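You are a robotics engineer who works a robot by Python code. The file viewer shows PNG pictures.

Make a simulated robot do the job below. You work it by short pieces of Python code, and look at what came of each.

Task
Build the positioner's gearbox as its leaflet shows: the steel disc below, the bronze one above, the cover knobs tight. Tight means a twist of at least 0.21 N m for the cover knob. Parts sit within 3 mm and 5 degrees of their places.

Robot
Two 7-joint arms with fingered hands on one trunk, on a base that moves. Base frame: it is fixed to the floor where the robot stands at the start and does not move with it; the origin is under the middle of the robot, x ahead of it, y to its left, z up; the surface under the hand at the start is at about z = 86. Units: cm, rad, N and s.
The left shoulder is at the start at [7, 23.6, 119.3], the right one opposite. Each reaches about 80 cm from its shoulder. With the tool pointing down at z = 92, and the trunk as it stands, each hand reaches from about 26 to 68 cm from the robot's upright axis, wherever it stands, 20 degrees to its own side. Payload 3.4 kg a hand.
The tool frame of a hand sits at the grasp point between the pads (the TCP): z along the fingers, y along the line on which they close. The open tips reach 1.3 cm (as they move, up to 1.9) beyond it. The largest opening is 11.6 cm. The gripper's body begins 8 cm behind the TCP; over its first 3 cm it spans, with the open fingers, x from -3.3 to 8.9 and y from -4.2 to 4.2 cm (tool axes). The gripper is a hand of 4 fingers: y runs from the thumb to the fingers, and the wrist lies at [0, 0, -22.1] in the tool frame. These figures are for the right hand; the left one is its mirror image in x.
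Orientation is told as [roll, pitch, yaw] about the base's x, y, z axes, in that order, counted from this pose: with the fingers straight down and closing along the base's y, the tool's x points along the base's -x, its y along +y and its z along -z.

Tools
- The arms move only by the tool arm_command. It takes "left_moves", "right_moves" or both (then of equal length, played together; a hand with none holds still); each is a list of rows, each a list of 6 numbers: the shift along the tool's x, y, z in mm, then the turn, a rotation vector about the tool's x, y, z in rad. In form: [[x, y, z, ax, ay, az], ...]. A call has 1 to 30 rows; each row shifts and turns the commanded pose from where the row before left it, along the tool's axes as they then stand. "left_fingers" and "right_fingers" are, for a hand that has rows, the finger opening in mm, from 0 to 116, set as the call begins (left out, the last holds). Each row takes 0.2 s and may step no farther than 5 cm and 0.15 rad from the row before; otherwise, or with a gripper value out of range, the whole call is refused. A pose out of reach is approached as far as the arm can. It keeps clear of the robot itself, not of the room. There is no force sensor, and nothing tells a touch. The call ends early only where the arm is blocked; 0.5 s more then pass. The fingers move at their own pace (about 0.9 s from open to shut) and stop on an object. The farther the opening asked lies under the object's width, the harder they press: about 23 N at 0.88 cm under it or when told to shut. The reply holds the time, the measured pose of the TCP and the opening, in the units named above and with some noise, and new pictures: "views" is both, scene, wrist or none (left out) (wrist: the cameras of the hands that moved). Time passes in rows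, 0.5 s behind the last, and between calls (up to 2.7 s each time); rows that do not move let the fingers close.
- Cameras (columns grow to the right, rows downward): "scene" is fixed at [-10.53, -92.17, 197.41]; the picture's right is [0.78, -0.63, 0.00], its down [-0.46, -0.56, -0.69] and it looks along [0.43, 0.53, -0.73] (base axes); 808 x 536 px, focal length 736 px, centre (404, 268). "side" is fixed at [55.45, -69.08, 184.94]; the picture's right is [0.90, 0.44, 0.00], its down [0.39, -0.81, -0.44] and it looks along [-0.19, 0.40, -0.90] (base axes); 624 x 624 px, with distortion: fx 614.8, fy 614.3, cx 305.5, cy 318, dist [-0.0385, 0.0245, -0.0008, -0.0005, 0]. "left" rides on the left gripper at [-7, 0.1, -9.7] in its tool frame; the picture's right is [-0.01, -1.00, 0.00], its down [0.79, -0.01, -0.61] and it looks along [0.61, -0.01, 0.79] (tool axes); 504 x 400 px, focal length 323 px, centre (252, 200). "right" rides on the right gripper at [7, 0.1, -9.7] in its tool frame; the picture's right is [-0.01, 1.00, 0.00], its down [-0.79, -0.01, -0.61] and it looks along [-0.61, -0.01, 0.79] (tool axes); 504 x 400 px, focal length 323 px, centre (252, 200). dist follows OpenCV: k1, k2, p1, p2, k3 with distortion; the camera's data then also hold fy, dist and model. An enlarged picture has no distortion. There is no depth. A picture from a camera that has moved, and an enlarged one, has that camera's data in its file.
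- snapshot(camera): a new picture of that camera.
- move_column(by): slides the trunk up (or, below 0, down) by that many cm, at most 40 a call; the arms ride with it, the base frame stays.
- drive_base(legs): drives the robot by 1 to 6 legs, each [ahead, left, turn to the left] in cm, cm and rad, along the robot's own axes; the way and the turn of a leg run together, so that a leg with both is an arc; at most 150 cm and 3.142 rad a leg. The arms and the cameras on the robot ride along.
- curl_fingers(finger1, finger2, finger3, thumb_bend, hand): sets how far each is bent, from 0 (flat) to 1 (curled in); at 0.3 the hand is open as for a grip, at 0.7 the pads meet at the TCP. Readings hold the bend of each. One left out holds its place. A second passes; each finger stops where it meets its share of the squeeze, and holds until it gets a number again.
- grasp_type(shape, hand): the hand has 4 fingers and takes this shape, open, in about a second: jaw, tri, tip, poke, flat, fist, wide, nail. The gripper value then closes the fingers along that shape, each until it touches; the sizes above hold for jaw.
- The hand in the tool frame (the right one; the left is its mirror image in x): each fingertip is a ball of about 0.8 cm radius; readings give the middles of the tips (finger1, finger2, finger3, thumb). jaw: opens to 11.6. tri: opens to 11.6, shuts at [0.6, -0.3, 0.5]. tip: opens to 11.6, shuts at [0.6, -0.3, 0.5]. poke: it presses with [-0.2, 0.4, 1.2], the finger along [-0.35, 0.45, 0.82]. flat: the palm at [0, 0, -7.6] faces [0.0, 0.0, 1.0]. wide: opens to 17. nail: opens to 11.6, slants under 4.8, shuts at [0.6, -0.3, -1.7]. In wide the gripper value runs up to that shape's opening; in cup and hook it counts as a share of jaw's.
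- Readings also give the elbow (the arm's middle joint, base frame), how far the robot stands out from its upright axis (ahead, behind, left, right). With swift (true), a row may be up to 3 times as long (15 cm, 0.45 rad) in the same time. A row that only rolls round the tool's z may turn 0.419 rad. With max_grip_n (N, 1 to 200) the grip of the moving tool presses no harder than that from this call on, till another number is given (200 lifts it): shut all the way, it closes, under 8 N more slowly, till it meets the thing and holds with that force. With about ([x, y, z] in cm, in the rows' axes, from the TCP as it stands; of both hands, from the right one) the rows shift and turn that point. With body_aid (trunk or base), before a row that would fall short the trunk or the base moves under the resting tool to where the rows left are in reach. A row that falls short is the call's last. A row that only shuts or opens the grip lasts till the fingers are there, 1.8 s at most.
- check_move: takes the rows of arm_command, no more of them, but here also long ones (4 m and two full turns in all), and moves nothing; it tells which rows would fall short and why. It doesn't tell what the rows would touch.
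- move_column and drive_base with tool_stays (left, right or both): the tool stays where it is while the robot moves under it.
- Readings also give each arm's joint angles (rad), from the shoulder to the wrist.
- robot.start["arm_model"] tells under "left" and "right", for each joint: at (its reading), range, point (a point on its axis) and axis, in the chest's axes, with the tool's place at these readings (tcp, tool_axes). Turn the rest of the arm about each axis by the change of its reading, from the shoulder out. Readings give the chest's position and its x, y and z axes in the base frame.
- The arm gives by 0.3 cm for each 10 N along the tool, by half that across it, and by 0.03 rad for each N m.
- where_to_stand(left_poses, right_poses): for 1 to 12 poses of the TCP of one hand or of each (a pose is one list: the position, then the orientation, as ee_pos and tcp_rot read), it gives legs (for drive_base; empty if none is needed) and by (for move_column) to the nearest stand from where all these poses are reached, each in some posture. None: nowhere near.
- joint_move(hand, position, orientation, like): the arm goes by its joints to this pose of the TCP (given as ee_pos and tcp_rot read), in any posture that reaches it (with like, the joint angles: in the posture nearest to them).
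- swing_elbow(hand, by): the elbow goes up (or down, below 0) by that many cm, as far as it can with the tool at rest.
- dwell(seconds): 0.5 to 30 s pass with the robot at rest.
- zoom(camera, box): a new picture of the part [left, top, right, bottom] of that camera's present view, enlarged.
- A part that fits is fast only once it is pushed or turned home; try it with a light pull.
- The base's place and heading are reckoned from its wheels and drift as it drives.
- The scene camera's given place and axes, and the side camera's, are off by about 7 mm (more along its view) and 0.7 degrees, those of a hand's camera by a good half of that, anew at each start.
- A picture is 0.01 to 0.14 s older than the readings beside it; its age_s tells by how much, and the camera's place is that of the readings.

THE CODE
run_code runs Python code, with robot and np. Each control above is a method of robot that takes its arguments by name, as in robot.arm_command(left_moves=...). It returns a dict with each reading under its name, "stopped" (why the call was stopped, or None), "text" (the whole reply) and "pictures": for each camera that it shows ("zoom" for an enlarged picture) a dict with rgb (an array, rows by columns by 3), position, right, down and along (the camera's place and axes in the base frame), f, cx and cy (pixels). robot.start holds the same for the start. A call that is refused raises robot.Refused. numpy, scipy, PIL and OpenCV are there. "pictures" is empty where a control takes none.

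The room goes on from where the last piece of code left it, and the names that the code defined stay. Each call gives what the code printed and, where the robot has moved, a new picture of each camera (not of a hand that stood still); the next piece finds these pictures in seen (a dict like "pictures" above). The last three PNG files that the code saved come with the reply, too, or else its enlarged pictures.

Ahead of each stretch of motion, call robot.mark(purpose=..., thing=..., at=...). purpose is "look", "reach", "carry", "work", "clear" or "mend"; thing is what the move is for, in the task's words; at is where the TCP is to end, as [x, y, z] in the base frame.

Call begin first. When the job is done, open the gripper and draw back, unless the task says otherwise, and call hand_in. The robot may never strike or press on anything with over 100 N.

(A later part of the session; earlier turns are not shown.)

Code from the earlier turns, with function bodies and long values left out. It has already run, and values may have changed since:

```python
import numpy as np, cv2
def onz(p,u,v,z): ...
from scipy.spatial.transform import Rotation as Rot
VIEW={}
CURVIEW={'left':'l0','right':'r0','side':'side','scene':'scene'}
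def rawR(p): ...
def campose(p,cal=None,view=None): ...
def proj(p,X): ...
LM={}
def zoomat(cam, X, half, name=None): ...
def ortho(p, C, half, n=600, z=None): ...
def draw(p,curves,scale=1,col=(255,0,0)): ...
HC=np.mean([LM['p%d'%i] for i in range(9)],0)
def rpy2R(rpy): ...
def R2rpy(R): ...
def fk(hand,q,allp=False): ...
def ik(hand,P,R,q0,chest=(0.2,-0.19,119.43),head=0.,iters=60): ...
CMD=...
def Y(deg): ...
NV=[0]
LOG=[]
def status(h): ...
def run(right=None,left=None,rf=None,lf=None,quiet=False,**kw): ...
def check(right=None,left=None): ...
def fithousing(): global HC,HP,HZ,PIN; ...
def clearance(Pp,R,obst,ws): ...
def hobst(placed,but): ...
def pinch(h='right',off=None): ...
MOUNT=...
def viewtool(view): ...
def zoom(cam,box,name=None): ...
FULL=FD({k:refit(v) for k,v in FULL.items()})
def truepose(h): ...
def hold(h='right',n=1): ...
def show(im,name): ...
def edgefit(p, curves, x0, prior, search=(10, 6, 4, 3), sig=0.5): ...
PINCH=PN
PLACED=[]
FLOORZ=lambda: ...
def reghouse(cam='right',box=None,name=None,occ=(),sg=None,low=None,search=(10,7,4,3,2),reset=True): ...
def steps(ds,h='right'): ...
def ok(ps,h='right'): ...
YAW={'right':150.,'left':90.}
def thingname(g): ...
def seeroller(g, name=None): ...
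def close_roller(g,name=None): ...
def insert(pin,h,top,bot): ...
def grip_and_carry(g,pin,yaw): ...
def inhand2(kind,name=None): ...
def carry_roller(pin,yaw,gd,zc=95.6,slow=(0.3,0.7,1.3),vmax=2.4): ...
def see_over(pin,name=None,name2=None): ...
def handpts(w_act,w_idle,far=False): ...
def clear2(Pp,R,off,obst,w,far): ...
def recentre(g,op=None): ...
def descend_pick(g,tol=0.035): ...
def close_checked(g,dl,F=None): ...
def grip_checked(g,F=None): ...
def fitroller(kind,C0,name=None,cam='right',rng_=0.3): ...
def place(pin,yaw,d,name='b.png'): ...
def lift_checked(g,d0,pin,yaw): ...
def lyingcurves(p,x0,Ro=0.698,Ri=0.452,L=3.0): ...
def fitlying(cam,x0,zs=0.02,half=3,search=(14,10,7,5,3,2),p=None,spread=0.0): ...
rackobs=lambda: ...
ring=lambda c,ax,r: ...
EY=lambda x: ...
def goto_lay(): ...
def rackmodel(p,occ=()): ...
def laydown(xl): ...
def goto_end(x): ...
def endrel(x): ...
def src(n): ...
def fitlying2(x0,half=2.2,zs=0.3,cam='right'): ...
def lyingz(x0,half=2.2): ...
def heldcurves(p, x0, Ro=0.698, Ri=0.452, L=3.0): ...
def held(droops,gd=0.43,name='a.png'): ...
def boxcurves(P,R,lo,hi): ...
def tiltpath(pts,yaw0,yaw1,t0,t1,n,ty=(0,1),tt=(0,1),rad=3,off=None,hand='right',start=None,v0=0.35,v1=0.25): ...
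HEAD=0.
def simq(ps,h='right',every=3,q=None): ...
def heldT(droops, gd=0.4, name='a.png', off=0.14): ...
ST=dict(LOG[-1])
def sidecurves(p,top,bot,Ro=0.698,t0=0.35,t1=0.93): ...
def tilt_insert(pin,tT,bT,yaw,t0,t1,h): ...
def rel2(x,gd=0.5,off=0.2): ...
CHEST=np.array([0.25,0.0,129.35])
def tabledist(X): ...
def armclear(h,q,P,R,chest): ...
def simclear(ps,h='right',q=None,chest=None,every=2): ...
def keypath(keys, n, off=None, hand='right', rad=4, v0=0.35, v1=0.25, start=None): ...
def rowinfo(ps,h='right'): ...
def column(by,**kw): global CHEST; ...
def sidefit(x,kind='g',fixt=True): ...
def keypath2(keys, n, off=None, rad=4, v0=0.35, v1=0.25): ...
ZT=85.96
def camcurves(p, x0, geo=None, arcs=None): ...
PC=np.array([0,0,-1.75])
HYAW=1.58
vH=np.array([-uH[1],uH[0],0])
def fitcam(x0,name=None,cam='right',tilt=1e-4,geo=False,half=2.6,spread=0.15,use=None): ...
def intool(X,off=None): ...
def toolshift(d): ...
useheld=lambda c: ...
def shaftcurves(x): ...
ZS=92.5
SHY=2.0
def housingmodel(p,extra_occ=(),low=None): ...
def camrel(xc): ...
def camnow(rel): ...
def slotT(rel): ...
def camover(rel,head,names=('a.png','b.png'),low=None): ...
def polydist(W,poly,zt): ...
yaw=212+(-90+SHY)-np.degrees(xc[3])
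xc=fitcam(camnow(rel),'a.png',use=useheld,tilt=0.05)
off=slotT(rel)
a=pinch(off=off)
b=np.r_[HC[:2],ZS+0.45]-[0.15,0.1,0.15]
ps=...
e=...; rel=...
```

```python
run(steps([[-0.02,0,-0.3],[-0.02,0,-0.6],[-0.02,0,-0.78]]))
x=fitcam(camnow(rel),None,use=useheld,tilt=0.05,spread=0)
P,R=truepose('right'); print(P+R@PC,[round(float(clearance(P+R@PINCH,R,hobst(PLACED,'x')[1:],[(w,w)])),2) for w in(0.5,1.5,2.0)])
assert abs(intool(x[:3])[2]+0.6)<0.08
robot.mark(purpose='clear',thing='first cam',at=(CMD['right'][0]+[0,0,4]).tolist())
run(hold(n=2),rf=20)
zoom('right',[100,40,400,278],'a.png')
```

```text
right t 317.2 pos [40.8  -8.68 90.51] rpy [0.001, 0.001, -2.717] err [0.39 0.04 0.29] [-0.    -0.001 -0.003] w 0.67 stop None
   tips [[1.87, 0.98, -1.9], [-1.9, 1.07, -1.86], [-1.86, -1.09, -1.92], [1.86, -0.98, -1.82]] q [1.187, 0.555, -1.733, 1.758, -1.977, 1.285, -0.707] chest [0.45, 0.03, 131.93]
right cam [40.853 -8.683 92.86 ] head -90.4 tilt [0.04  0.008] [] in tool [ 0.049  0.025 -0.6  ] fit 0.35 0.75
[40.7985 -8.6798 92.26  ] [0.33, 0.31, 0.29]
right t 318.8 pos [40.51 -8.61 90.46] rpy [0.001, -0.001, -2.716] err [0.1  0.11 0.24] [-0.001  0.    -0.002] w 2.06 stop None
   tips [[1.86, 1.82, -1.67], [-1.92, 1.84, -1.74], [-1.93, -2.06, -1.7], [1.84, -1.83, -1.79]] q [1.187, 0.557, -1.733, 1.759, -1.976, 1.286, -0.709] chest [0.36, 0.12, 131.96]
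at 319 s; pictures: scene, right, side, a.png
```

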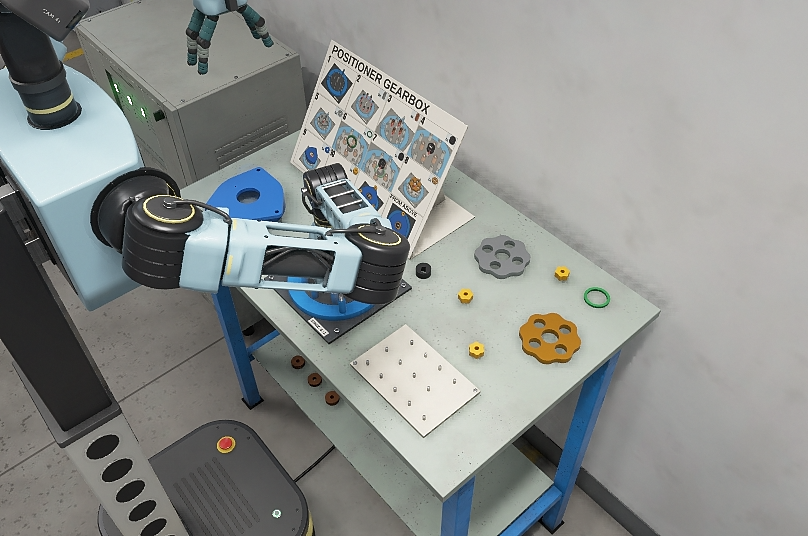

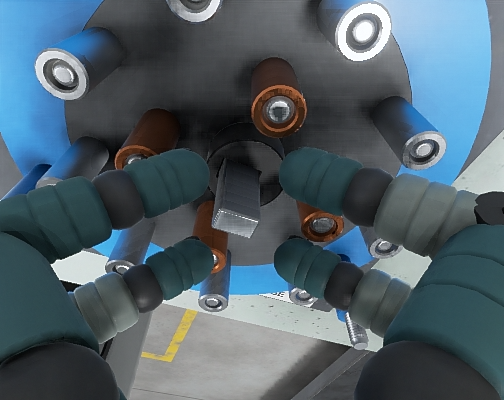

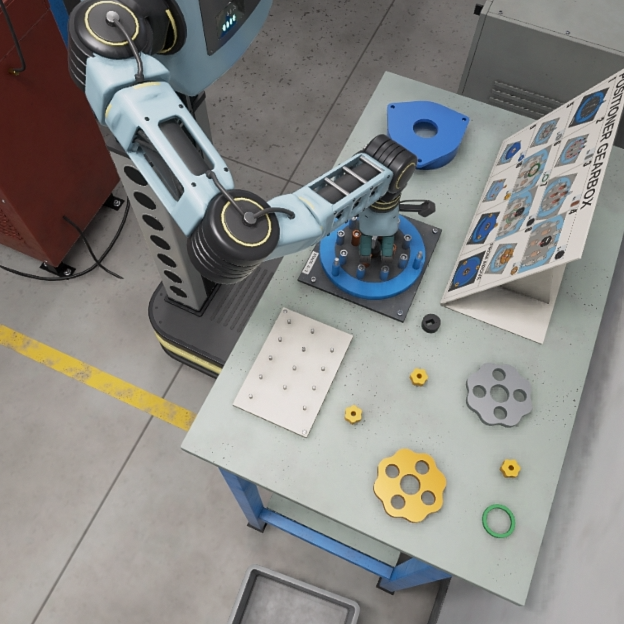

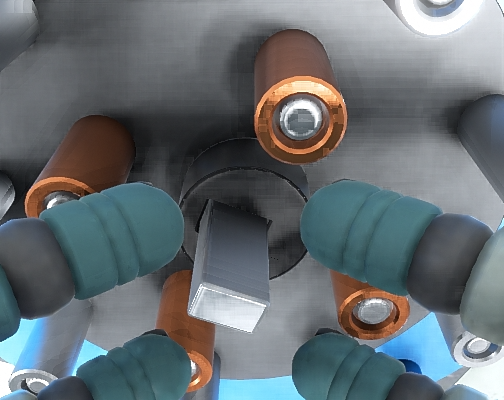

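```python
reghouse('right',[20,0,480,365],None,[(np.r_[HC[:2],89],1.7)])
p=zoomat('right',np.r_[HC[:2],90.5],2.6)
x0=np.r_[np.r_[HC[:2],89.5]-0.3*vH,np.radians(-88),0,0]; f=camcurves(p,x0); g=lambda x:[f(x)[2][2:18],f(x)[1][3:14]]
x,e,inl=edgefit(p,g,x0,np.array([.2,.2,.3,.001,1e-4,1e-4]),search=(8,5,3,2)); print('cam',x[:3].round(2),(x[:2]-HC[:2]).round(2),e,inl)
xs,e,inl=edgefit(p,shaftcurves,np.r_[HC[:2],92.5,np.radians(2),1.28,0.75],np.array([.01,.01,.3,.2,.2,.2]),search=(8,5,3,2)); print('shaft',xs.round(3),np.degrees(xs[3]),e,inl)
show(draw(p,f(x)[:3]+shaftcurves(xs),2),'a.png')
ims=[]
for k in('ds','db'):
    p=zoomat('side',LM[k],7); ims.append(ortho(p,LM[k],6.5,n=700))
show(np.hstack(ims),'b.png')
ims=[]
for k in('ds','db'):
    p=zoomat('scene',LM[k],7); ims.append(ortho(p,LM[k],6.5,n=700))
show(np.hstack(ims),'c.png')
```

```text
housing reg right [ 0.09  -0.146  0.003 -0.006 -0.    -0.   ] n 265 med 0.62 inl 0.6
cam [41.01 -8.48 90.24] [ 0.33 -0.17] 1.170418037593512 0.3333333333333333
shaft [40.684 -8.269 92.396  0.034  1.31   0.723] 1.9446609532044354 0.12184926738070655 0.90625
at 319 s; pictures: a.png, b.png, c.png
```

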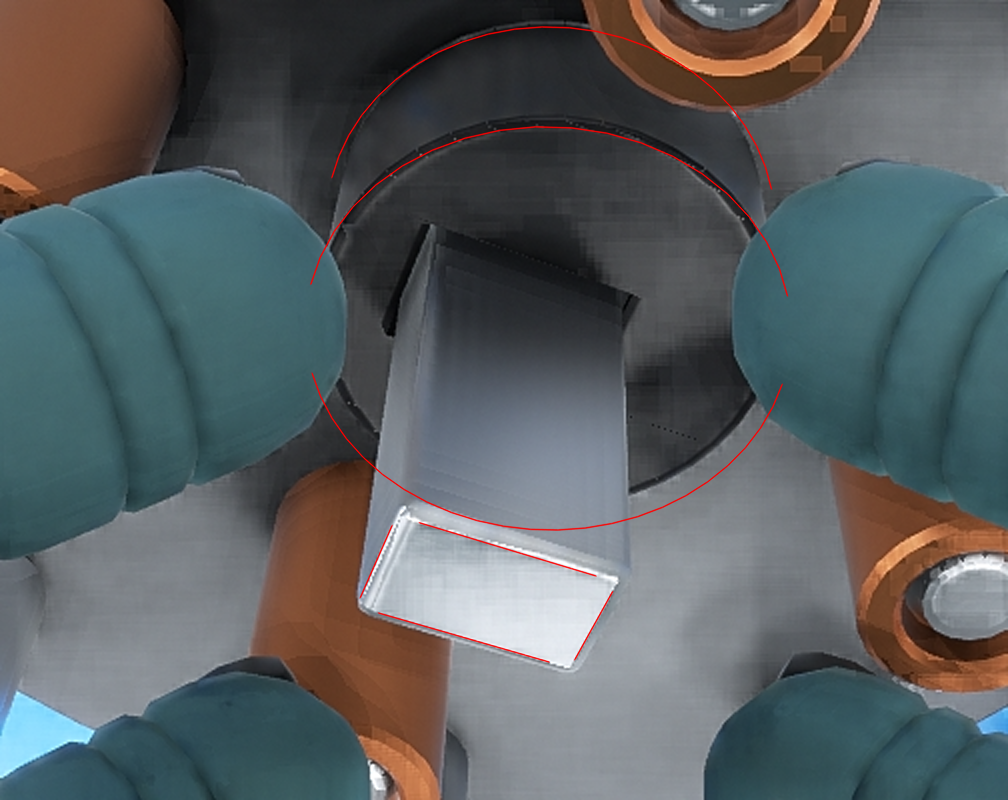

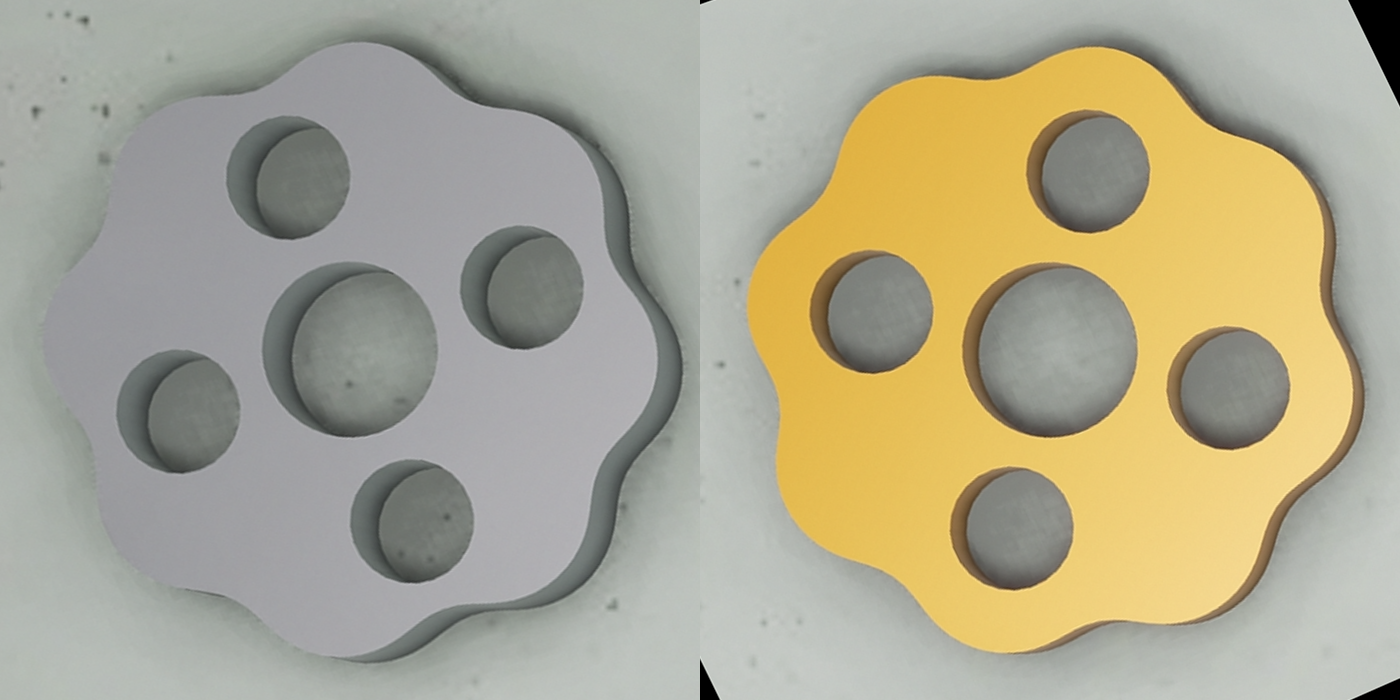

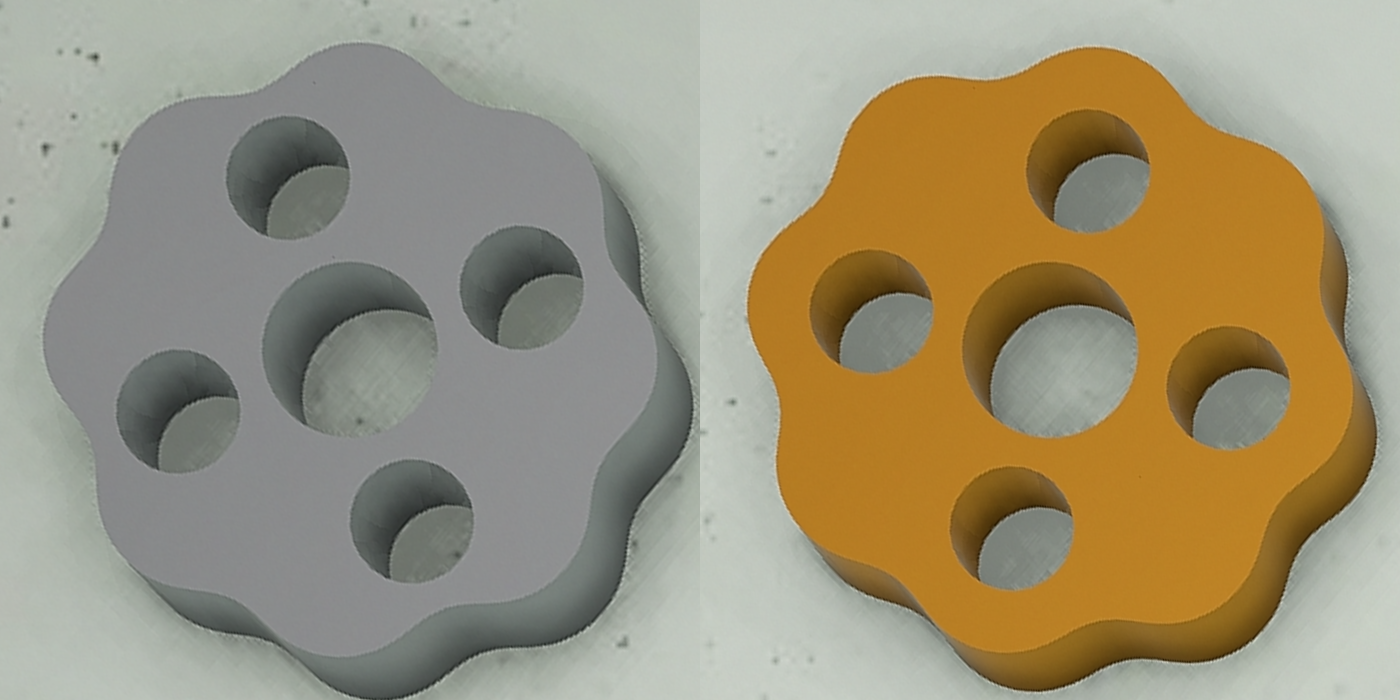

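```python
def prof(th,c):  # disc radius against the angle from a lobe tip
    return c[0]+c[1]*np.cos(8*th)+c[2]*np.cos(16*th)+c[3]*np.cos(24*th)+c[4]*np.cos(32*th)
def disccurves(x,part='all',p=None):
    # x: top centre(3), hole heading, tilt x, tilt y, lobe phase from holes, Rc, Rh, rh, T, profile(5)
    M=Rot.from_rotvec([x[4],x[5],0]).as_matrix(); C=x[:3]; e=lambda th:np.stack([np.cos(th),np.sin(th),0*th],-1)@M.T
    th=np.linspace(0,2*np.pi,33)[:-1]; out=[C+x[7]*e(th)]+[C+x[8]*e(np.array(x[3]+k*np.pi/2))+x[9]*e(th[::1]) for k in range(4)]
    th=np.linspace(0,2*np.pi,193)[:-1]; rim=C+prof(th,x[11:16])[:,None]*e(th+x[3]+x[6]); out.append(rim)
    return out
DISC={}
for k,hd,ph in(('ds',20,-22),('db',-12,4)):
    for cam in('side','scene'):
        p=zoomat(cam,LM[k],7); x0=np.r_[LM[k],np.radians(hd),0,0,np.radians(ph),1.625,3.4,1.14,1.1,5.43,0.3,-0.03,0,0]
        x,e,inl=edgefit(p,disccurves,x0,np.array([.3,.3,.001,.2,1e-4,1e-4,.2,.1,.1,.1,.01,.2,.2,.1,.1,.1]),search=(8,5,3,2,2))
        o,_=campose(p); hh=np.arctan2(o[1]-x[1],o[0]-x[0]); th=hh+np.pi+np.linspace(-1,1,16)
        fb=lambda t:[c+np.c_[r*np.cos(th),r*np.sin(th),-t[0]+0*th] for c,r in[(x[:3],x[7])]+[(x[:3]+x[8]*np.array([np.cos(x[3]+j*np.pi/2),np.sin(x[3]+j*np.pi/2),0]),x[9]) for j in range(4)]]
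        T,e2,i2=edgefit(p,fb,[1.15],np.array([.3]),search=(6,4,2)); x[10]=T[0]
        print(k,cam,x[:3].round(2),'holes',np.degrees(x[3]).round(2),'lobe',np.degrees(x[6]).round(2),x[7:].round(3),round(e,2),round(inl,2)); DISC[k,cam]=x
for k in('ds','db'): DISC[k]=(DISC[k,'side']+DISC[k,'scene'])/2
def rimpts(x,n=1440):
    th=np.linspace(0,2*np.pi,n,endpoint=False); r=prof(th,x[11:16]); return np.c_[r*np.cos(th+x[6]),r*np.sin(th+x[6])]
PP=np.array([PIN['p%d'%i][:2] for i in range(9)])-HC[:2]; QQ=np.array([PIN['q%d'%i][:2] for i in range(4)])-HC[:2]
def gaps(x,c,ang):
    Rz=Rot.from_euler('z',ang).as_matrix()[:2,:2]; rim=rimpts(x)@Rz.T+c
    g1=np.linalg.norm(rim[None]-PP[:,None],axis=2).min(1)-0.698
    H=np.array([[np.cos(ang+j*np.pi/2),np.sin(ang+j*np.pi/2)] for j in range(4)])*x[8]+c; g2=x[9]-0.798-np.linalg.norm(H[None]-QQ[:,None],axis=2).min(1)
    return g1,g2
for k in('ds','db'):
    print(k,[(a,round(min(np.r_[gaps(DISC[k],0.3*np.array([np.cos(np.radians(a+HYAW)),np.sin(np.radians(a+HYAW))]),np.radians(HYAW))]),3)) for a in range(0,360,15)])
    sg=-1 if k=='ds' else 1; print([g.round(3) for g in gaps(DISC[k],sg*0.3*vH[:2],np.radians(HYAW))])
```

```text
ds side [ 70.89 -24.36  87.08] holes 19.84 lobe -22.51 [ 1.633  3.396  1.15   1.194  5.454  0.298 -0.03  -0.002  0.003] 0.06 1.0
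ds scene [ 70.89 -24.35  87.08] holes 19.82 lobe -22.48 [ 1.631  3.395  1.149  1.191  5.452  0.298 -0.03  -0.001  0.002] 0.06 0.99
db side [ 62.9  -44.9   87.08] holes -12.06 lobe -0.0 [ 1.63   3.395  1.147  1.181  5.452  0.297 -0.029 -0.002  0.003] 0.06 1.0
db scene [ 62.9  -44.9   87.08] holes -12.07 lobe 0.0 [ 1.633  3.395  1.15   1.187  5.449  0.298 -0.03  -0.002  0.003] 0.08 1.0
ds [(0, np.float64(-0.363)), (15, np.float64(-0.413)), (30, np.float64(-0.442)), (45, np.float64(-0.484)), (60, np.float64(-0.517)), (75, np.float64(-0.527)), (90, np.float64(-0.515)), (105, np.float64(-0.527)), (120, np.float64(-0.517)), (135, np.float64(-0.484)), (150, np.float64(-0.442)), (165, np.float64(-0.413)), (180, np.float64(-0.363)), (195, np.float64(-0.298)), (210, np.float64(-0.228)), (225, np.float64(-0.167)), (240, np.float64(-0.095)), (255, np.float64(-0.017)), (270, np.float64(0.044)), (285, np.float64(-0.017)), (300, np.float64(-0.095)), (315, np.float64(-0.167)), (330, np.float64(-0.228)), (345, np.float64(-0.299))]
[array([0.06 , 0.061, 0.063, 0.063, 0.061, 0.06 , 0.057, 0.054, 0.057]), array([0.051, 0.059, 0.052, 0.044])]
db [(0, np.float64(-0.349)), (15, np.float64(-0.301)), (30, np.float64(-0.238)), (45, np.float64(-0.164)), (60, np.float64(-0.086)), (75, np.float64(-0.015)), (90, np.float64(0.044)), (105, np.float64(-0.015)), (120, np.float64(-0.086)), (135, np.float64(-0.164)), (150, np.float64(-0.238)), (165, np.float64(-0.301)), (180, np.float64(-0.349)), (195, np.float64(-0.404)), (210, np.float64(-0.454)), (225, np.float64(-0.485)), (240, np.float64(-0.495)), (255, np.float64(-0.524)), (270, np.float64(-0.536)), (285, np.float64(-0.524)), (300, np.float64(-0.495)), (315, np.float64(-0.485)), (330, np.float64(-0.454)), (345, np.float64(-0.404))]
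[array([0.062, 0.062, 0.056, 0.056, 0.062, 0.062, 0.065, 0.064, 0.065]), array([0.05 , 0.044, 0.05 , 0.057])]
at 319 s; pictures: 1045_zoom.png, 1046_zoom.png, 1047_zoom.png
```

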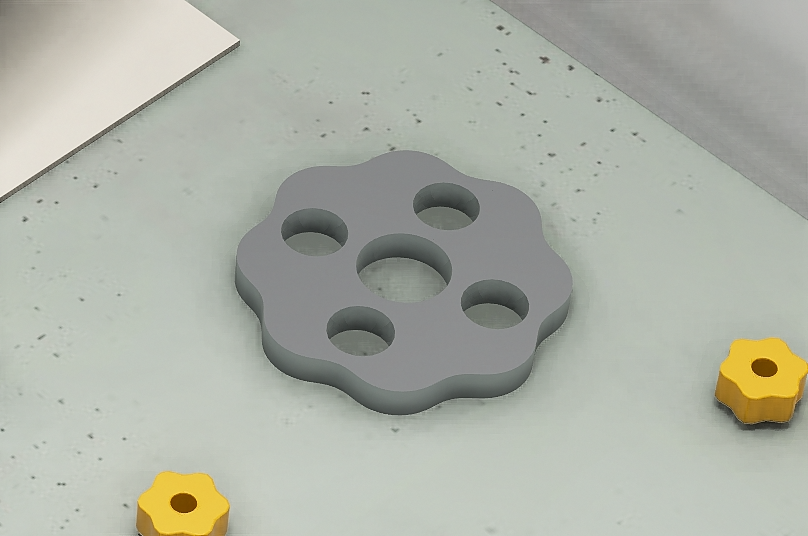

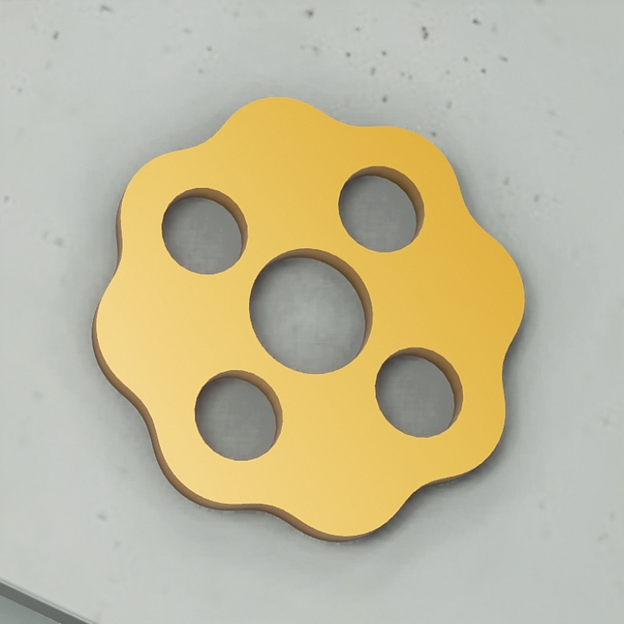

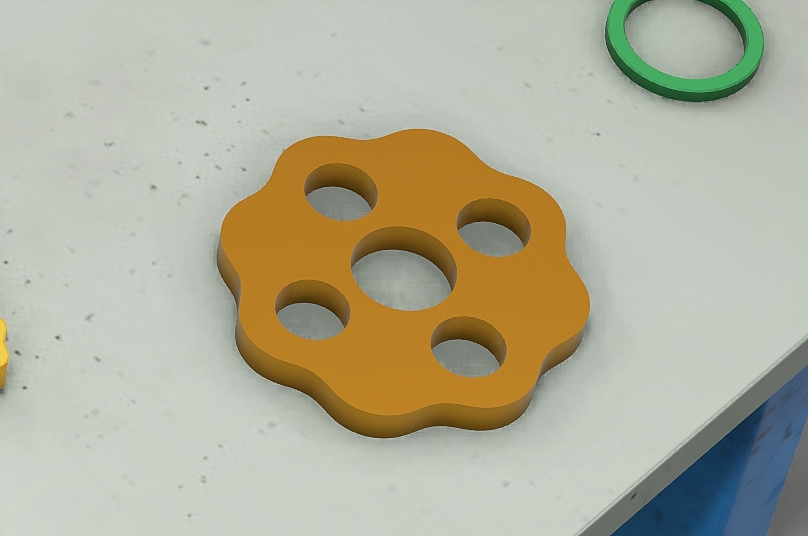

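```python
pz=zoom('scene',[60,300,660,536],'a.png'); pzs=zoom('side',[0,150,474,624],'b.png')
p0=robot.start['pictures']['scene']; p0=dict(p0,cam='scene',view='scene'); F=FULL['scene']
print('deck',[onz(F,*uv,24.6).round(1).tolist() for uv in[(150,458),(205,425),(222,421),(245,428),(297,487),(307,510),(306,530)]])
S=FULL['side']; print('deck side',[onz(S,*uv,24.6).round(1).tolist() for uv in[(160,330),(175,342),(222,365),(150,310),(153,295)]])
print('feet',[onz(F,*uv,0).round(1).tolist() for uv in[(250,409),(241,400),(263,400),(565,523),(553,535)]],[onz(S,*uv,0).round(1).tolist() for uv in[(248,527),(262,532),(267,523),(378,587),(393,592)]])
print('table',[onz(F,*uv,ZT).round(1).tolist() for uv in[(158,201),(443,497),(660,311)]],[onz(S,*uv,ZT).round(1).tolist() for uv in[(386,72),(181,448),(525,602)]])
```

```text
deck [[-3.2, 21.4, 24.6], [12.5, 20.8, 24.6], [16.6, 19.0, 24.6], [20.2, 13.2, 24.6], [21.4, -9.5, 24.6], [19.9, -16.1, 24.6], [16.9, -20.1, 24.6]]
deck side [[-13.2, -20.2, 24.6], [-7.3, -21.5, 24.6], [8.1, -21.8, 24.6], [-19.2, -16.0, 24.6], [-21.0, -11.4, 24.6]]
feet [[29.2, 33.1, 0.0], [28.8, 37.7, 0.0], [34.0, 33.2, 0.0], [76.6, -53.7, 0.0], [71.5, -53.9, 0.0]] [[31.8, -54.8, 0.0], [36.0, -54.3, 0.0], [36.2, -51.5, 0.0], [71.5, -53.1, 0.0], [75.7, -52.4, 0.0]]
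table [[24.6, 37.8, 86.0], [27.0, -55.4, 86.0], [84.3, -53.9, 86.0]] [[24.8, 37.0, 86.0], [27.4, -55.4, 86.0], [84.2, -53.0, 86.0]]
at 319 s; pictures: a.png, b.png
```

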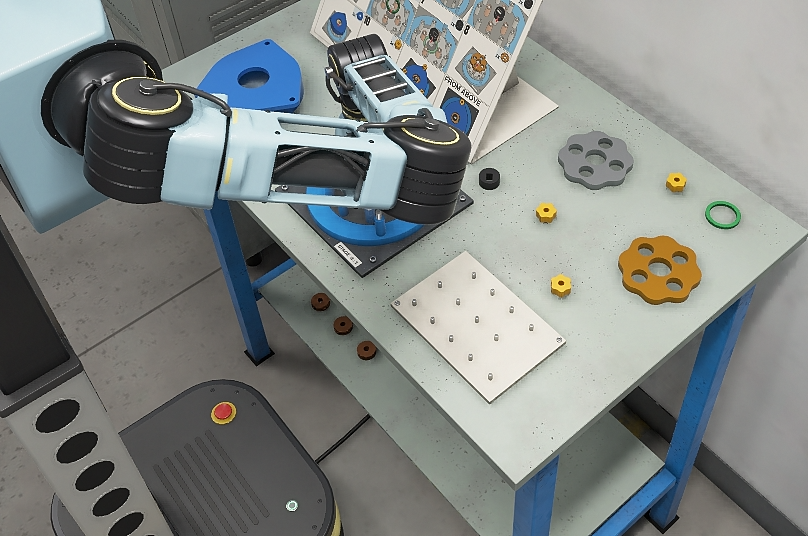

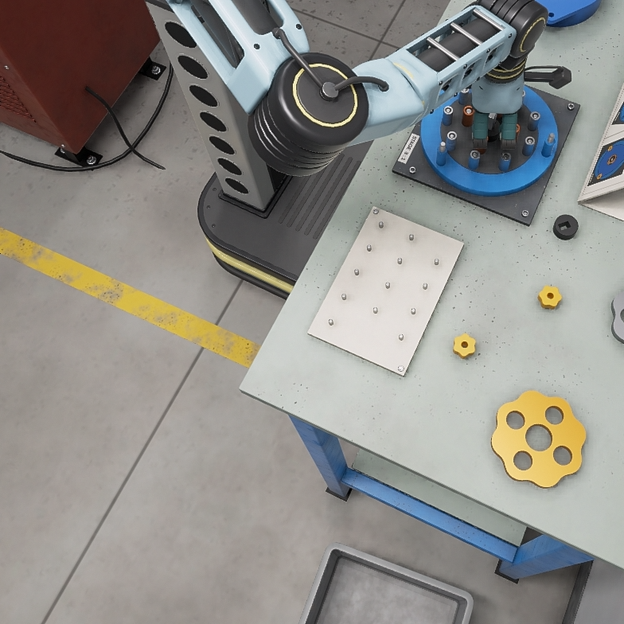

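```python
SS=np.array([PIN['s%d'%i][:2] for i in range(3)])-HC[:2]
def gripsearch(k,rb=0.62):
    x=DISC[k]; sg=-1 if k=='ds' else 1; c=sg*0.3*vH[:2]; Rz=Rot.from_euler('z',np.radians(HYAW)).as_matrix()[:2,:2]; rim=rimpts(x,720)@Rz.T
    T=np.gradient(rim,axis=0); T/=np.linalg.norm(T,axis=1)[:,None]; N=np.c_[T[:,1],-T[:,0]]; B=rim+rb*N; out=[]
    for yaw in np.arange(0,360,1.):
        R=Y(yaw); ex,ey=R[:2,0],R[:2,1]; bx,by=B@ex,B@ey
        for s in np.arange(-1.6,1.61,0.1):   # disc centre at tool x=s
            P=[];Nn=[]
            for fx,sy in((1.9,1),(-1.9,1),(-1.9,-1),(1.9,-1)):
                i=np.argmin(np.abs(bx+s-fx)+100*(by*sy<0)); P.append(B[i]); Nn.append(N[i])
            P=np.array(P); Nn=np.array(Nn); W=P+c+Nn*0.08; sy=np.array([1,1,-1,-1])[:,None]
            cl=min(np.linalg.norm((W+sy*ey*t)[:,None]-PP[None],axis=2).min()-0.7-0.8 for t in(0,0.25,0.5))
            cs=np.linalg.norm((W+sy*ey*0.5)[:,None]-SS[None],axis=2).min()-1.5
            ang=np.degrees(np.arctan2(Nn@ex,(Nn@ey)*sy[:,0]))
            out.append((yaw,s,cl,cs,*ang,*(P@ey)))
    return np.array(out)
GS={k:gripsearch(k) for k in('ds','db')}
for k in GS:
    g=GS[k]; g=g[(g[:,0]<180)&(np.minimum(g[:,2],g[:,3])>0.1)]; print(k,len(g))
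    sc=np.minimum(g[:,2],g[:,3])-0.25*np.abs(g[:,1])-0.004*np.abs(g[:,4:8]).max(1); seen=[]
    for i in np.argsort(-sc):
        if all(abs(g[i,0]-y)>7 or abs(g[i,1]-s)>1 for y,s in seen): seen.append(g[i,:2]); print(g[i].round(2).tolist())
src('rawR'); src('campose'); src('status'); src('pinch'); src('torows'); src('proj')
```

```text
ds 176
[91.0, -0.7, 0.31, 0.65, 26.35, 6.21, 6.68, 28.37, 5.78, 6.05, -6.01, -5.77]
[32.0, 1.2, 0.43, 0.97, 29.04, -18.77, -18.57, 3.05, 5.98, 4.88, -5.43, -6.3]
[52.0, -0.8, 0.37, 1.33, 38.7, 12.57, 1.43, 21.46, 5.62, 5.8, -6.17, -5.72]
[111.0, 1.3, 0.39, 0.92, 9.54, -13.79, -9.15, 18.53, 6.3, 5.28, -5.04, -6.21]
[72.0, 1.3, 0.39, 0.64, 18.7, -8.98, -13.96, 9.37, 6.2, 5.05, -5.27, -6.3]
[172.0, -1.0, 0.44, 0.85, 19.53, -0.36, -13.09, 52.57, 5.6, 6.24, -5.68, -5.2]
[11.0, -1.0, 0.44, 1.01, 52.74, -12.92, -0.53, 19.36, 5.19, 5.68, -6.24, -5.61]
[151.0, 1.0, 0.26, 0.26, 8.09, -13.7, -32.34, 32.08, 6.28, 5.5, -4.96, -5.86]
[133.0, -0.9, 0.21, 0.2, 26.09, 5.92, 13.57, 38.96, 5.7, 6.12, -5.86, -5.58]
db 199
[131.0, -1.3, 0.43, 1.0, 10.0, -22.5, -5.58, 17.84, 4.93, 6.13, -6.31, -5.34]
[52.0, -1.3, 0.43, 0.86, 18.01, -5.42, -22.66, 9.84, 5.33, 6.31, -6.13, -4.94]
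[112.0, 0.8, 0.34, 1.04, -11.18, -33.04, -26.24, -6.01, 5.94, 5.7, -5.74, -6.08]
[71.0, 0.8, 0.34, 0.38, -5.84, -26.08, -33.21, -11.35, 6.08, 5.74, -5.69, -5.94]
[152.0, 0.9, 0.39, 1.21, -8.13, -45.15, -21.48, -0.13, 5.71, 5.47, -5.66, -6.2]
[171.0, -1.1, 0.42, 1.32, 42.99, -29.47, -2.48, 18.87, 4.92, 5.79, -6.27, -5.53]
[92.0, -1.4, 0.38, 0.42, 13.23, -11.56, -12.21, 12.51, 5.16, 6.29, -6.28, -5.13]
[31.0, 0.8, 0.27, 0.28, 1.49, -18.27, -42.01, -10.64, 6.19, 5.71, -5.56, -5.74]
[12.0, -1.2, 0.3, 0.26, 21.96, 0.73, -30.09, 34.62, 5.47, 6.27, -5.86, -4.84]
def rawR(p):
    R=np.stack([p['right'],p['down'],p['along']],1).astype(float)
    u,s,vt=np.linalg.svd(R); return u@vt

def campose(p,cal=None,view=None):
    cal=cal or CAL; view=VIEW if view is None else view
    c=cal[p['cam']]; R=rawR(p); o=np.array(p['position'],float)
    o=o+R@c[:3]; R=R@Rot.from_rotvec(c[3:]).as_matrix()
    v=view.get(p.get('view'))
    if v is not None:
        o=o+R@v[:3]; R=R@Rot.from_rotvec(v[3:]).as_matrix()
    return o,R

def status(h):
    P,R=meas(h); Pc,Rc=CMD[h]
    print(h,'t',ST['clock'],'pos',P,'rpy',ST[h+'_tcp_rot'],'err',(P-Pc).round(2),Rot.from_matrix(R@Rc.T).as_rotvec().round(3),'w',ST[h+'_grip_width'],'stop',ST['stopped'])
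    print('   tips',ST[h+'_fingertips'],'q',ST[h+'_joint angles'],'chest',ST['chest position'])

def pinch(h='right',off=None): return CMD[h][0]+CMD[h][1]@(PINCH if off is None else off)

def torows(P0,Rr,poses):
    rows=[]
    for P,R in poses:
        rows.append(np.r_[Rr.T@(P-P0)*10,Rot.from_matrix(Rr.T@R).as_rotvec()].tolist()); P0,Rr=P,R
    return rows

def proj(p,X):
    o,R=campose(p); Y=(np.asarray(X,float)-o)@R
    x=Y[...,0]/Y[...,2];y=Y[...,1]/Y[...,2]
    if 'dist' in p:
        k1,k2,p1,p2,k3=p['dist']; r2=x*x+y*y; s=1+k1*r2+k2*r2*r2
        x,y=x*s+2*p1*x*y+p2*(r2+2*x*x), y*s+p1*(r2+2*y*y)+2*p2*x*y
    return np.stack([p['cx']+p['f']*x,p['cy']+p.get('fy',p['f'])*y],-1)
at 319 s; pictures: none, as the robot has not moved
```

```python
for k in GS:
    g=GS[k]
    for s in np.arange(-0.6,-1.55,-0.15):
        i=np.argmin(np.abs(g[:,0]-91.6)+np.abs(g[:,1]-s)); print(k,g[i].round(2).tolist())
ODO=[np.eye(3),np.zeros(3)]   # readings' frame -> model frame
def _odo(r):
    Rz,t=ODO
    for h in('left','right'):
        if h+'_ee_pos' in r:
            r[h+'_raw']=r.get(h+'_raw') or (r[h+'_ee_pos'],r[h+'_tcp_rot'],r[h+'_elbow'])
            a,b,c=r[h+'_raw']; r[h+'_ee_pos']=(Rz@np.array(a)+t).round(3).tolist(); r[h+'_tcp_rot']=np.round(R2rpy(Rz@rpy2R(b)),4).tolist(); r[h+'_elbow']=(Rz@np.array(c)+t).round(1).tolist()
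    return r
def after(r,hands=None):
    global ST
    if 'right_ee_pos' not in r: return
    ST=_odo(dict(r)); NV[0]+=1
    for h in ('left','right'): CURVIEW[h]=h[0]+str(NV[0])
    for c in list(FULL): 
        if c in('left','right'): FULL.pop(c)
    LOG.append({k:v for k,v in ST.items() if k not in('pictures','text')})
def refit(p):
    if p['cam'] not in MOUNT or p.get('fixed'): return p
    h,P,Rm=viewtool(p['view']); Rp=ODO[0]@rawR(p)@MOUNT[h][1].T
    Rt=Rm@Rot.from_rotvec(0.3*Rot.from_matrix(Rm.T@Rp).as_rotvec()).as_matrix()
    Rc=Rt@MOUNT[h][1]; p['pos_given']=p['position']; p['position']=P+Rt@MOUNT[h][0]; p['right'],p['down'],p['along']=Rc.T; p['fixed']=True
    return p
def basepose():
    x,y,hd=ST['robot x, y, heading']; return ODO[0]@Rot.from_euler('z',hd).as_matrix(),ODO[0]@np.array([x,y,0.])+ODO[1]
def syncchest():
    global CHEST,HEAD
    CHEST=ODO[0]@np.array(ST['chest position'])+ODO[1]; A=basepose()[0]; HEAD=np.arctan2(A[1,0],A[0,0])
def drive(legs,**kw):
    A0,b0=basepose(); r=robot.drive_base(legs=legs,**kw); after(r); A1,b1=basepose(); print('stopped',r['stopped'],ST['robot x, y, heading'])
    if r['stopped']: print(r['text'])
    D=A1@A0.T
    for h in CMD:
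        if kw.get('tool_stays') not in(h,'both'):
            CMD[h]=(D@(CMD[h][0]-b0)+b1,D@CMD[h][1]); YAW[h]+=np.degrees(np.arctan2(D[1,0],D[0,0]))
        status(h)
    syncchest()
def shiftodo(dyaw,about,d):
    global ST
    D=Rot.from_euler('z',dyaw).as_matrix(); t=np.array(about)-D@np.array(about)+np.array(d); ODO[0]=D@ODO[0]; ODO[1]=D@ODO[1]+t
    for h in CMD: CMD[h]=(D@CMD[h][0]+t,D@CMD[h][1]); YAW[h]+=np.degrees(dyaw); FULL.pop(h,None); VIEW.pop(CURVIEW[h],None)
    ST=_odo(ST); LOG[-1].update({k:v for k,v in ST.items() if k not in('pictures','text')}); syncchest()
print(R2rpy(rpy2R([0.1,-0.2,2.5])))
P1=np.array([47.0,-42.7,120.0]); a=CMD['right'][0]
ps=keypath([(a,YAW['right'],0),(a+[0,0,5],YAW['right'],0),(a+[1,-8,14],170,0),(P1,70,0)],24,off=np.zeros(3),rad=3); rowinfo(ps); qq=simq(ps,every=8); print(check(ps).split('\n')[0])
Ch=np.array([2.5,-26,112]); hd=np.radians(40)
for nm,P,yw in(('steel',[70.9,-24.4,87.4],110),('housing',[40.7,-8.6,89.5],92),('ring',[77.4,-43.9,85.3],90),('n2',[76.4,-35.7,85.5],90),('bronze',[62.9,-44.9,87.4],78),('s2',[36.6,-15.9,91],90),('s1',[36.2,-1,91],90)):
    q,e=ik('right',P,Y(yw),qq,chest=Ch,head=hd); print(nm,q.round(2),round(e,2),(Rot.from_euler('z',hd).as_matrix()@fk('right',q,True)[2][3]+Ch).round(0))
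for nm,P,yw in(('cover',[39.3,22.1,88],130),('coverup',[39.3,22.1,97],130),('place',[40.7,-8.3,95],90)):
    q,e=ik('left',P,Y(yw),ST['left_joint angles'],chest=Ch,head=hd); print(nm,q.round(2),round(e,2),(Rot.from_euler('z',hd).as_matrix()@fk('left',q,True)[2][3]+Ch).round(0))
```

```text
ds [92.0, -0.6, 0.26, 0.73, 25.35, 5.21, 2.75, 25.36, 5.82, 6.03, -6.05, -5.81]
ds [92.0, -0.8, 0.29, 0.66, 30.1, 9.99, 7.68, 29.37, 5.73, 6.0, -6.03, -5.72]
ds [92.0, -0.9, 0.22, 0.62, 33.14, 11.46, 10.82, 32.46, 5.66, 5.98, -6.01, -5.65]
ds [92.0, -1.1, 0.03, 0.61, 39.09, 15.12, 14.87, 36.95, 5.5, 5.94, -5.97, -5.54]
ds [92.0, -1.2, -0.09, 0.61, 42.13, 16.74, 16.85, 39.92, 5.41, 5.91, -5.93, -5.46]
ds [92.0, -1.4, -0.3, 0.64, 48.56, 17.54, 18.39, 46.12, 5.22, 5.84, -5.88, -5.27]
ds [92.0, -1.5, -0.38, 0.66, 51.85, 16.65, 18.36, 49.39, 5.11, 5.81, -5.85, -5.17]
db [92.0, -0.6, -0.38, 1.17, 5.9, -31.77, -32.49, 8.84, 5.25, 5.97, -5.95, -5.23]
db [92.0, -0.8, -0.18, 0.97, 4.07, -25.2, -27.66, 4.99, 5.24, 6.1, -6.06, -5.2]
db [92.0, -0.9, -0.08, 0.85, 4.36, -23.58, -24.36, 4.91, 5.23, 6.13, -6.12, -5.2]
db [92.0, -1.1, 0.15, 0.67, 7.58, -17.44, -19.61, 7.33, 5.21, 6.22, -6.19, -5.17]
db [92.0, -1.2, 0.22, 0.56, 8.82, -15.97, -16.6, 8.41, 5.2, 6.24, -6.23, -5.16]
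db [92.0, -1.4, 0.38, 0.42, 13.23, -11.56, -12.21, 12.51, 5.16, 6.29, -6.28, -5.13]
db [92.0, -1.5, 0.25, 0.38, 16.5, -8.52, -10.73, 15.69, 5.12, 6.31, -6.3, -5.09]
[ 0.1 -0.2  2.5]
max step 24.0 max turn 0.126 n 24
0 [ 1.2   0.57 -1.72  1.79 -1.96  1.31 -0.71] 0.02 elbow [ 30. -36. 123.] wrist [ 40.  -9. 114.]
8 [ 1.39  0.95 -1.51  2.03 -1.7   1.54 -0.19] 0.0 elbow [ 25. -44. 129.] wrist [ 42. -19. 128.]
16 [ 1.53  1.24 -1.38  1.83 -1.54  1.72  0.35] 0.0 elbow [ 19. -48. 132.] wrist [ 45. -34. 137.]
23 [ 1.63  1.24 -1.34  1.54 -1.56  1.86  0.64] 0.01 elbow [ 18. -48. 133.] wrist [ 47. -43. 142.]
every row is in reach
steel [ 1.43  1.03 -1.45  1.22 -1.64  1.55  0.53] 0.0 [ 49. -46. 110.]
housing [ 1.48  0.73 -1.49  2.01 -1.62  1.62  1.94] 0.0 [ 50. -38. 110.]
ring [ 1.38  1.22 -1.46  0.84 -1.57  1.48  0.32] 0.01 [ 48. -51. 110.]
n2 [ 1.4   1.12 -1.45  0.95 -1.61  1.5   0.52] 0.0 [ 49. -48. 110.]
bronze [ 1.39  1.78 -1.5   1.79 -1.56  1.46  0.92] 0.0 [ 38. -62. 113.]
s2 [ 1.59  0.94 -1.55  2.36 -1.54  1.59  2.12] 0.0 [ 50. -43. 112.]
s1 [ 1.53  0.41 -1.49  1.78 -1.59  1.64  2.07] 0.0 [ 48. -29. 111.]
cover [ 1.68  0.31 -1.86  1.   -1.34  1.42  0.66] 0.0 [  9.  18. 114.]
coverup [ 1.82  0.29 -1.81  0.96 -1.28  1.58  0.64] 0.0 [  9.  17. 118.]
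place [ 1.86 -0.1  -1.73  1.34 -1.24  1.47  0.7 ] 0.0 [ 16.   9. 119.]
at 319 s; pictures: scene, side
```

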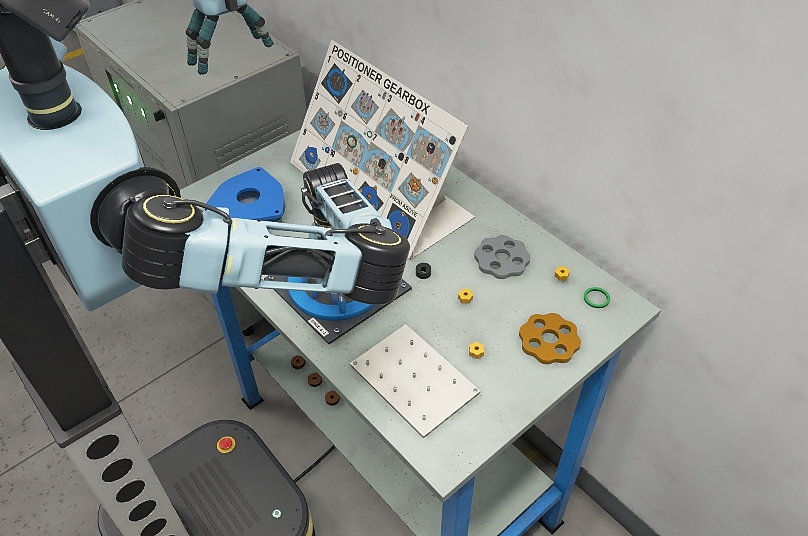

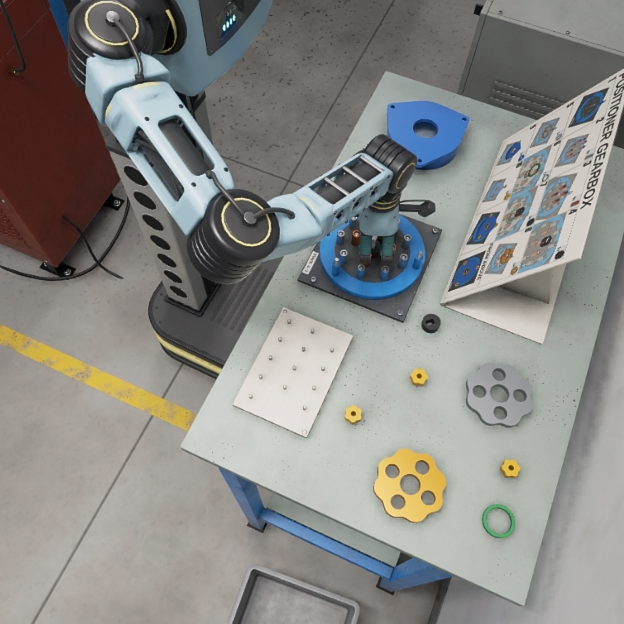

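```python
robot.mark(purpose='reach',thing='steel disc',at=[70.2,-23.3,87.4])
ps=keypath([(a,YAW['right'],0),(a+[0,0,5],YAW['right'],0),(a+[1,-8,14],175,0),(P1,89,0)],22,off=np.zeros(3),rad=3); rowinfo(ps); ok(ps)
run(ps,rf=116); YAW['right']=89
p=zoomat('side',np.r_[HC[:2],90],4); x0=np.r_[np.r_[HC[:2],89.5]-0.3*vH,np.radians(-88),0,0]
show(draw(dict(p,rgb=np.clip((p['rgb']/255.)**0.6*255,0,255).astype(np.uint8)),camcurves(p,x0)(x0)[:3],2)[200:1100,200:1100],'a.png')
```

```text
max step 26.0 max turn 0.119 n 22
right t 323.8 pos [ 47.1  -42.71 120.15] rpy [-0.001, 0.005, 1.551] err [ 0.1  -0.01  0.15] [-0.005 -0.001 -0.002] w 11.53 stop None
   tips [[1.89, 6.63, 0.41], [-1.93, 6.66, 0.52], [-1.92, -6.64, 0.48], [1.84, -6.56, 0.4]] q [1.648, 1.25, -1.346, 1.553, -1.555, 1.866, 0.328] chest [0.3, -0.02, 131.99]
at 324 s; pictures: scene, right, side, a.png
```

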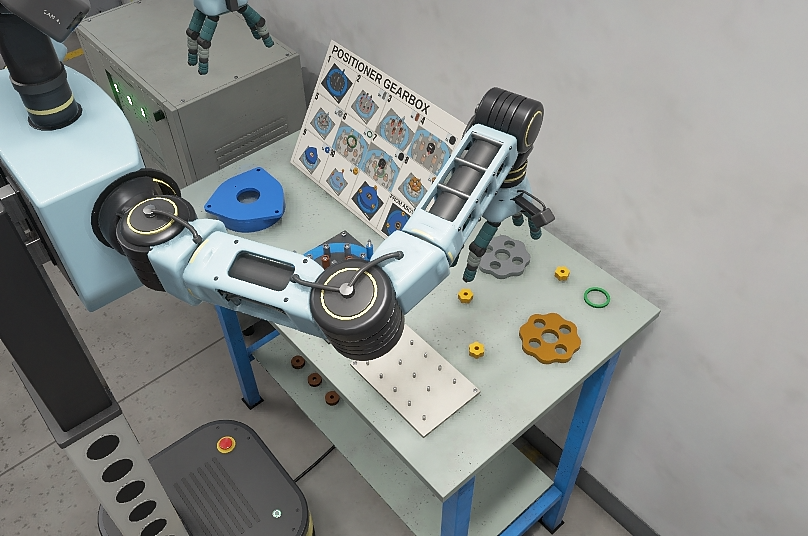

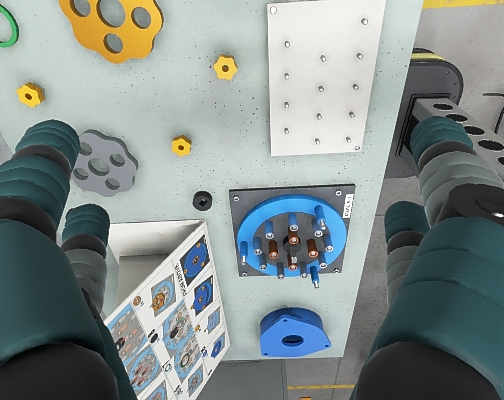

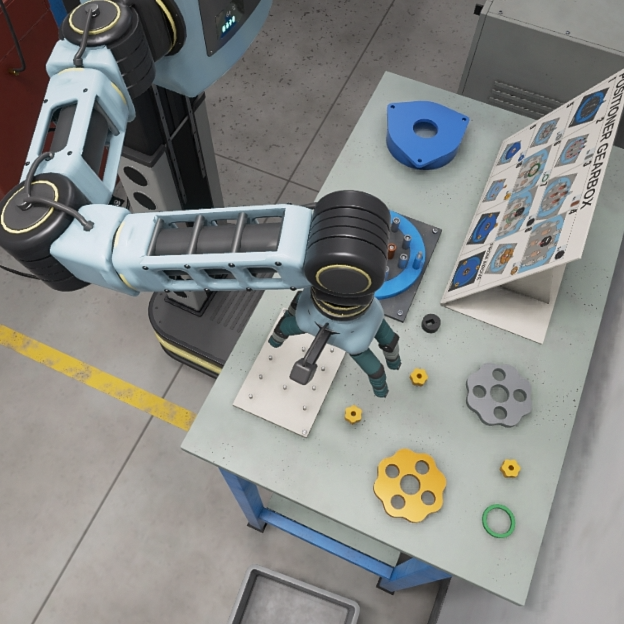

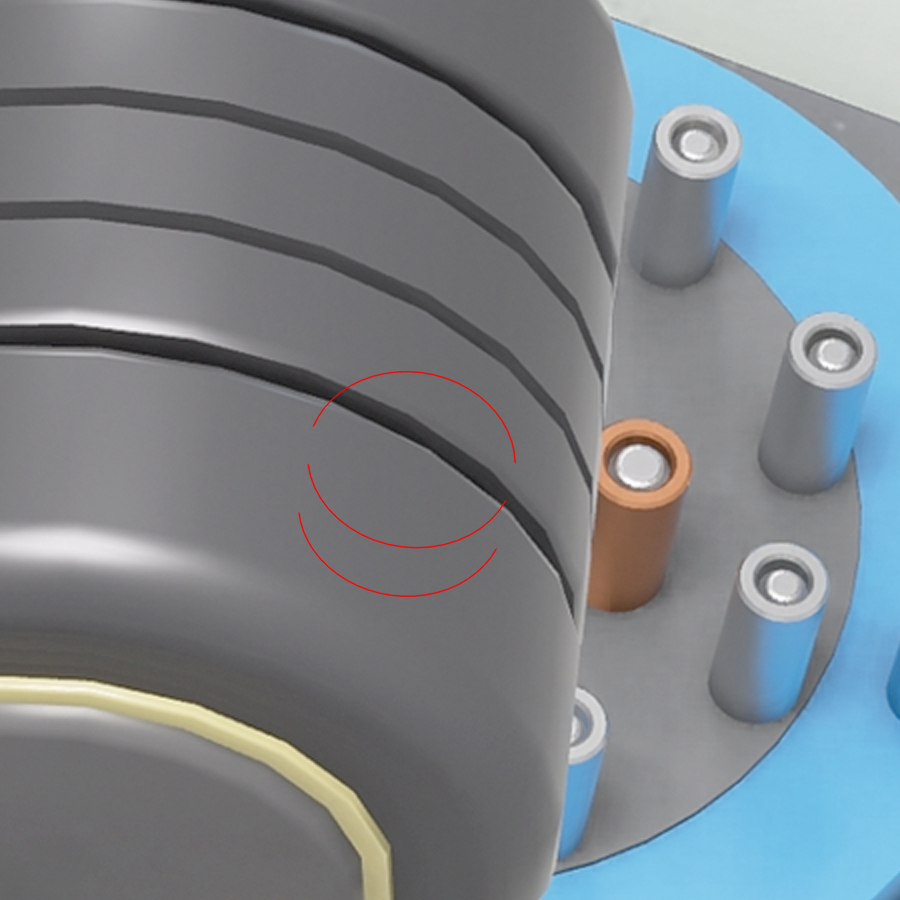

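```python
uv=proj(FULL['right'],np.r_[HC[:2],90]); p,X,own,r_,w=reghouse('right',[uv[0]-63,uv[1]-50,uv[0]+63,uv[1]+50],None,[(np.r_[HC[:2],89],1.7)],sg=[.2,.2,.2,.004,.004,.004])
p=zoom('right',[uv[0]-44,uv[1]-35,uv[0]+44,uv[1]+35]); show(draw(dict(p,rgb=np.clip((p['rgb']/255.)**0.6*255,0,255).astype(np.uint8)),camcurves(p,x0)(x0)[:3],2),'a.png')
```

```text
housing reg right [ 0.051 -0.026  0.155 -0.001 -0.     0.001] n 588 med 0.57 inl 0.65
at 324 s; pictures: a.png
```

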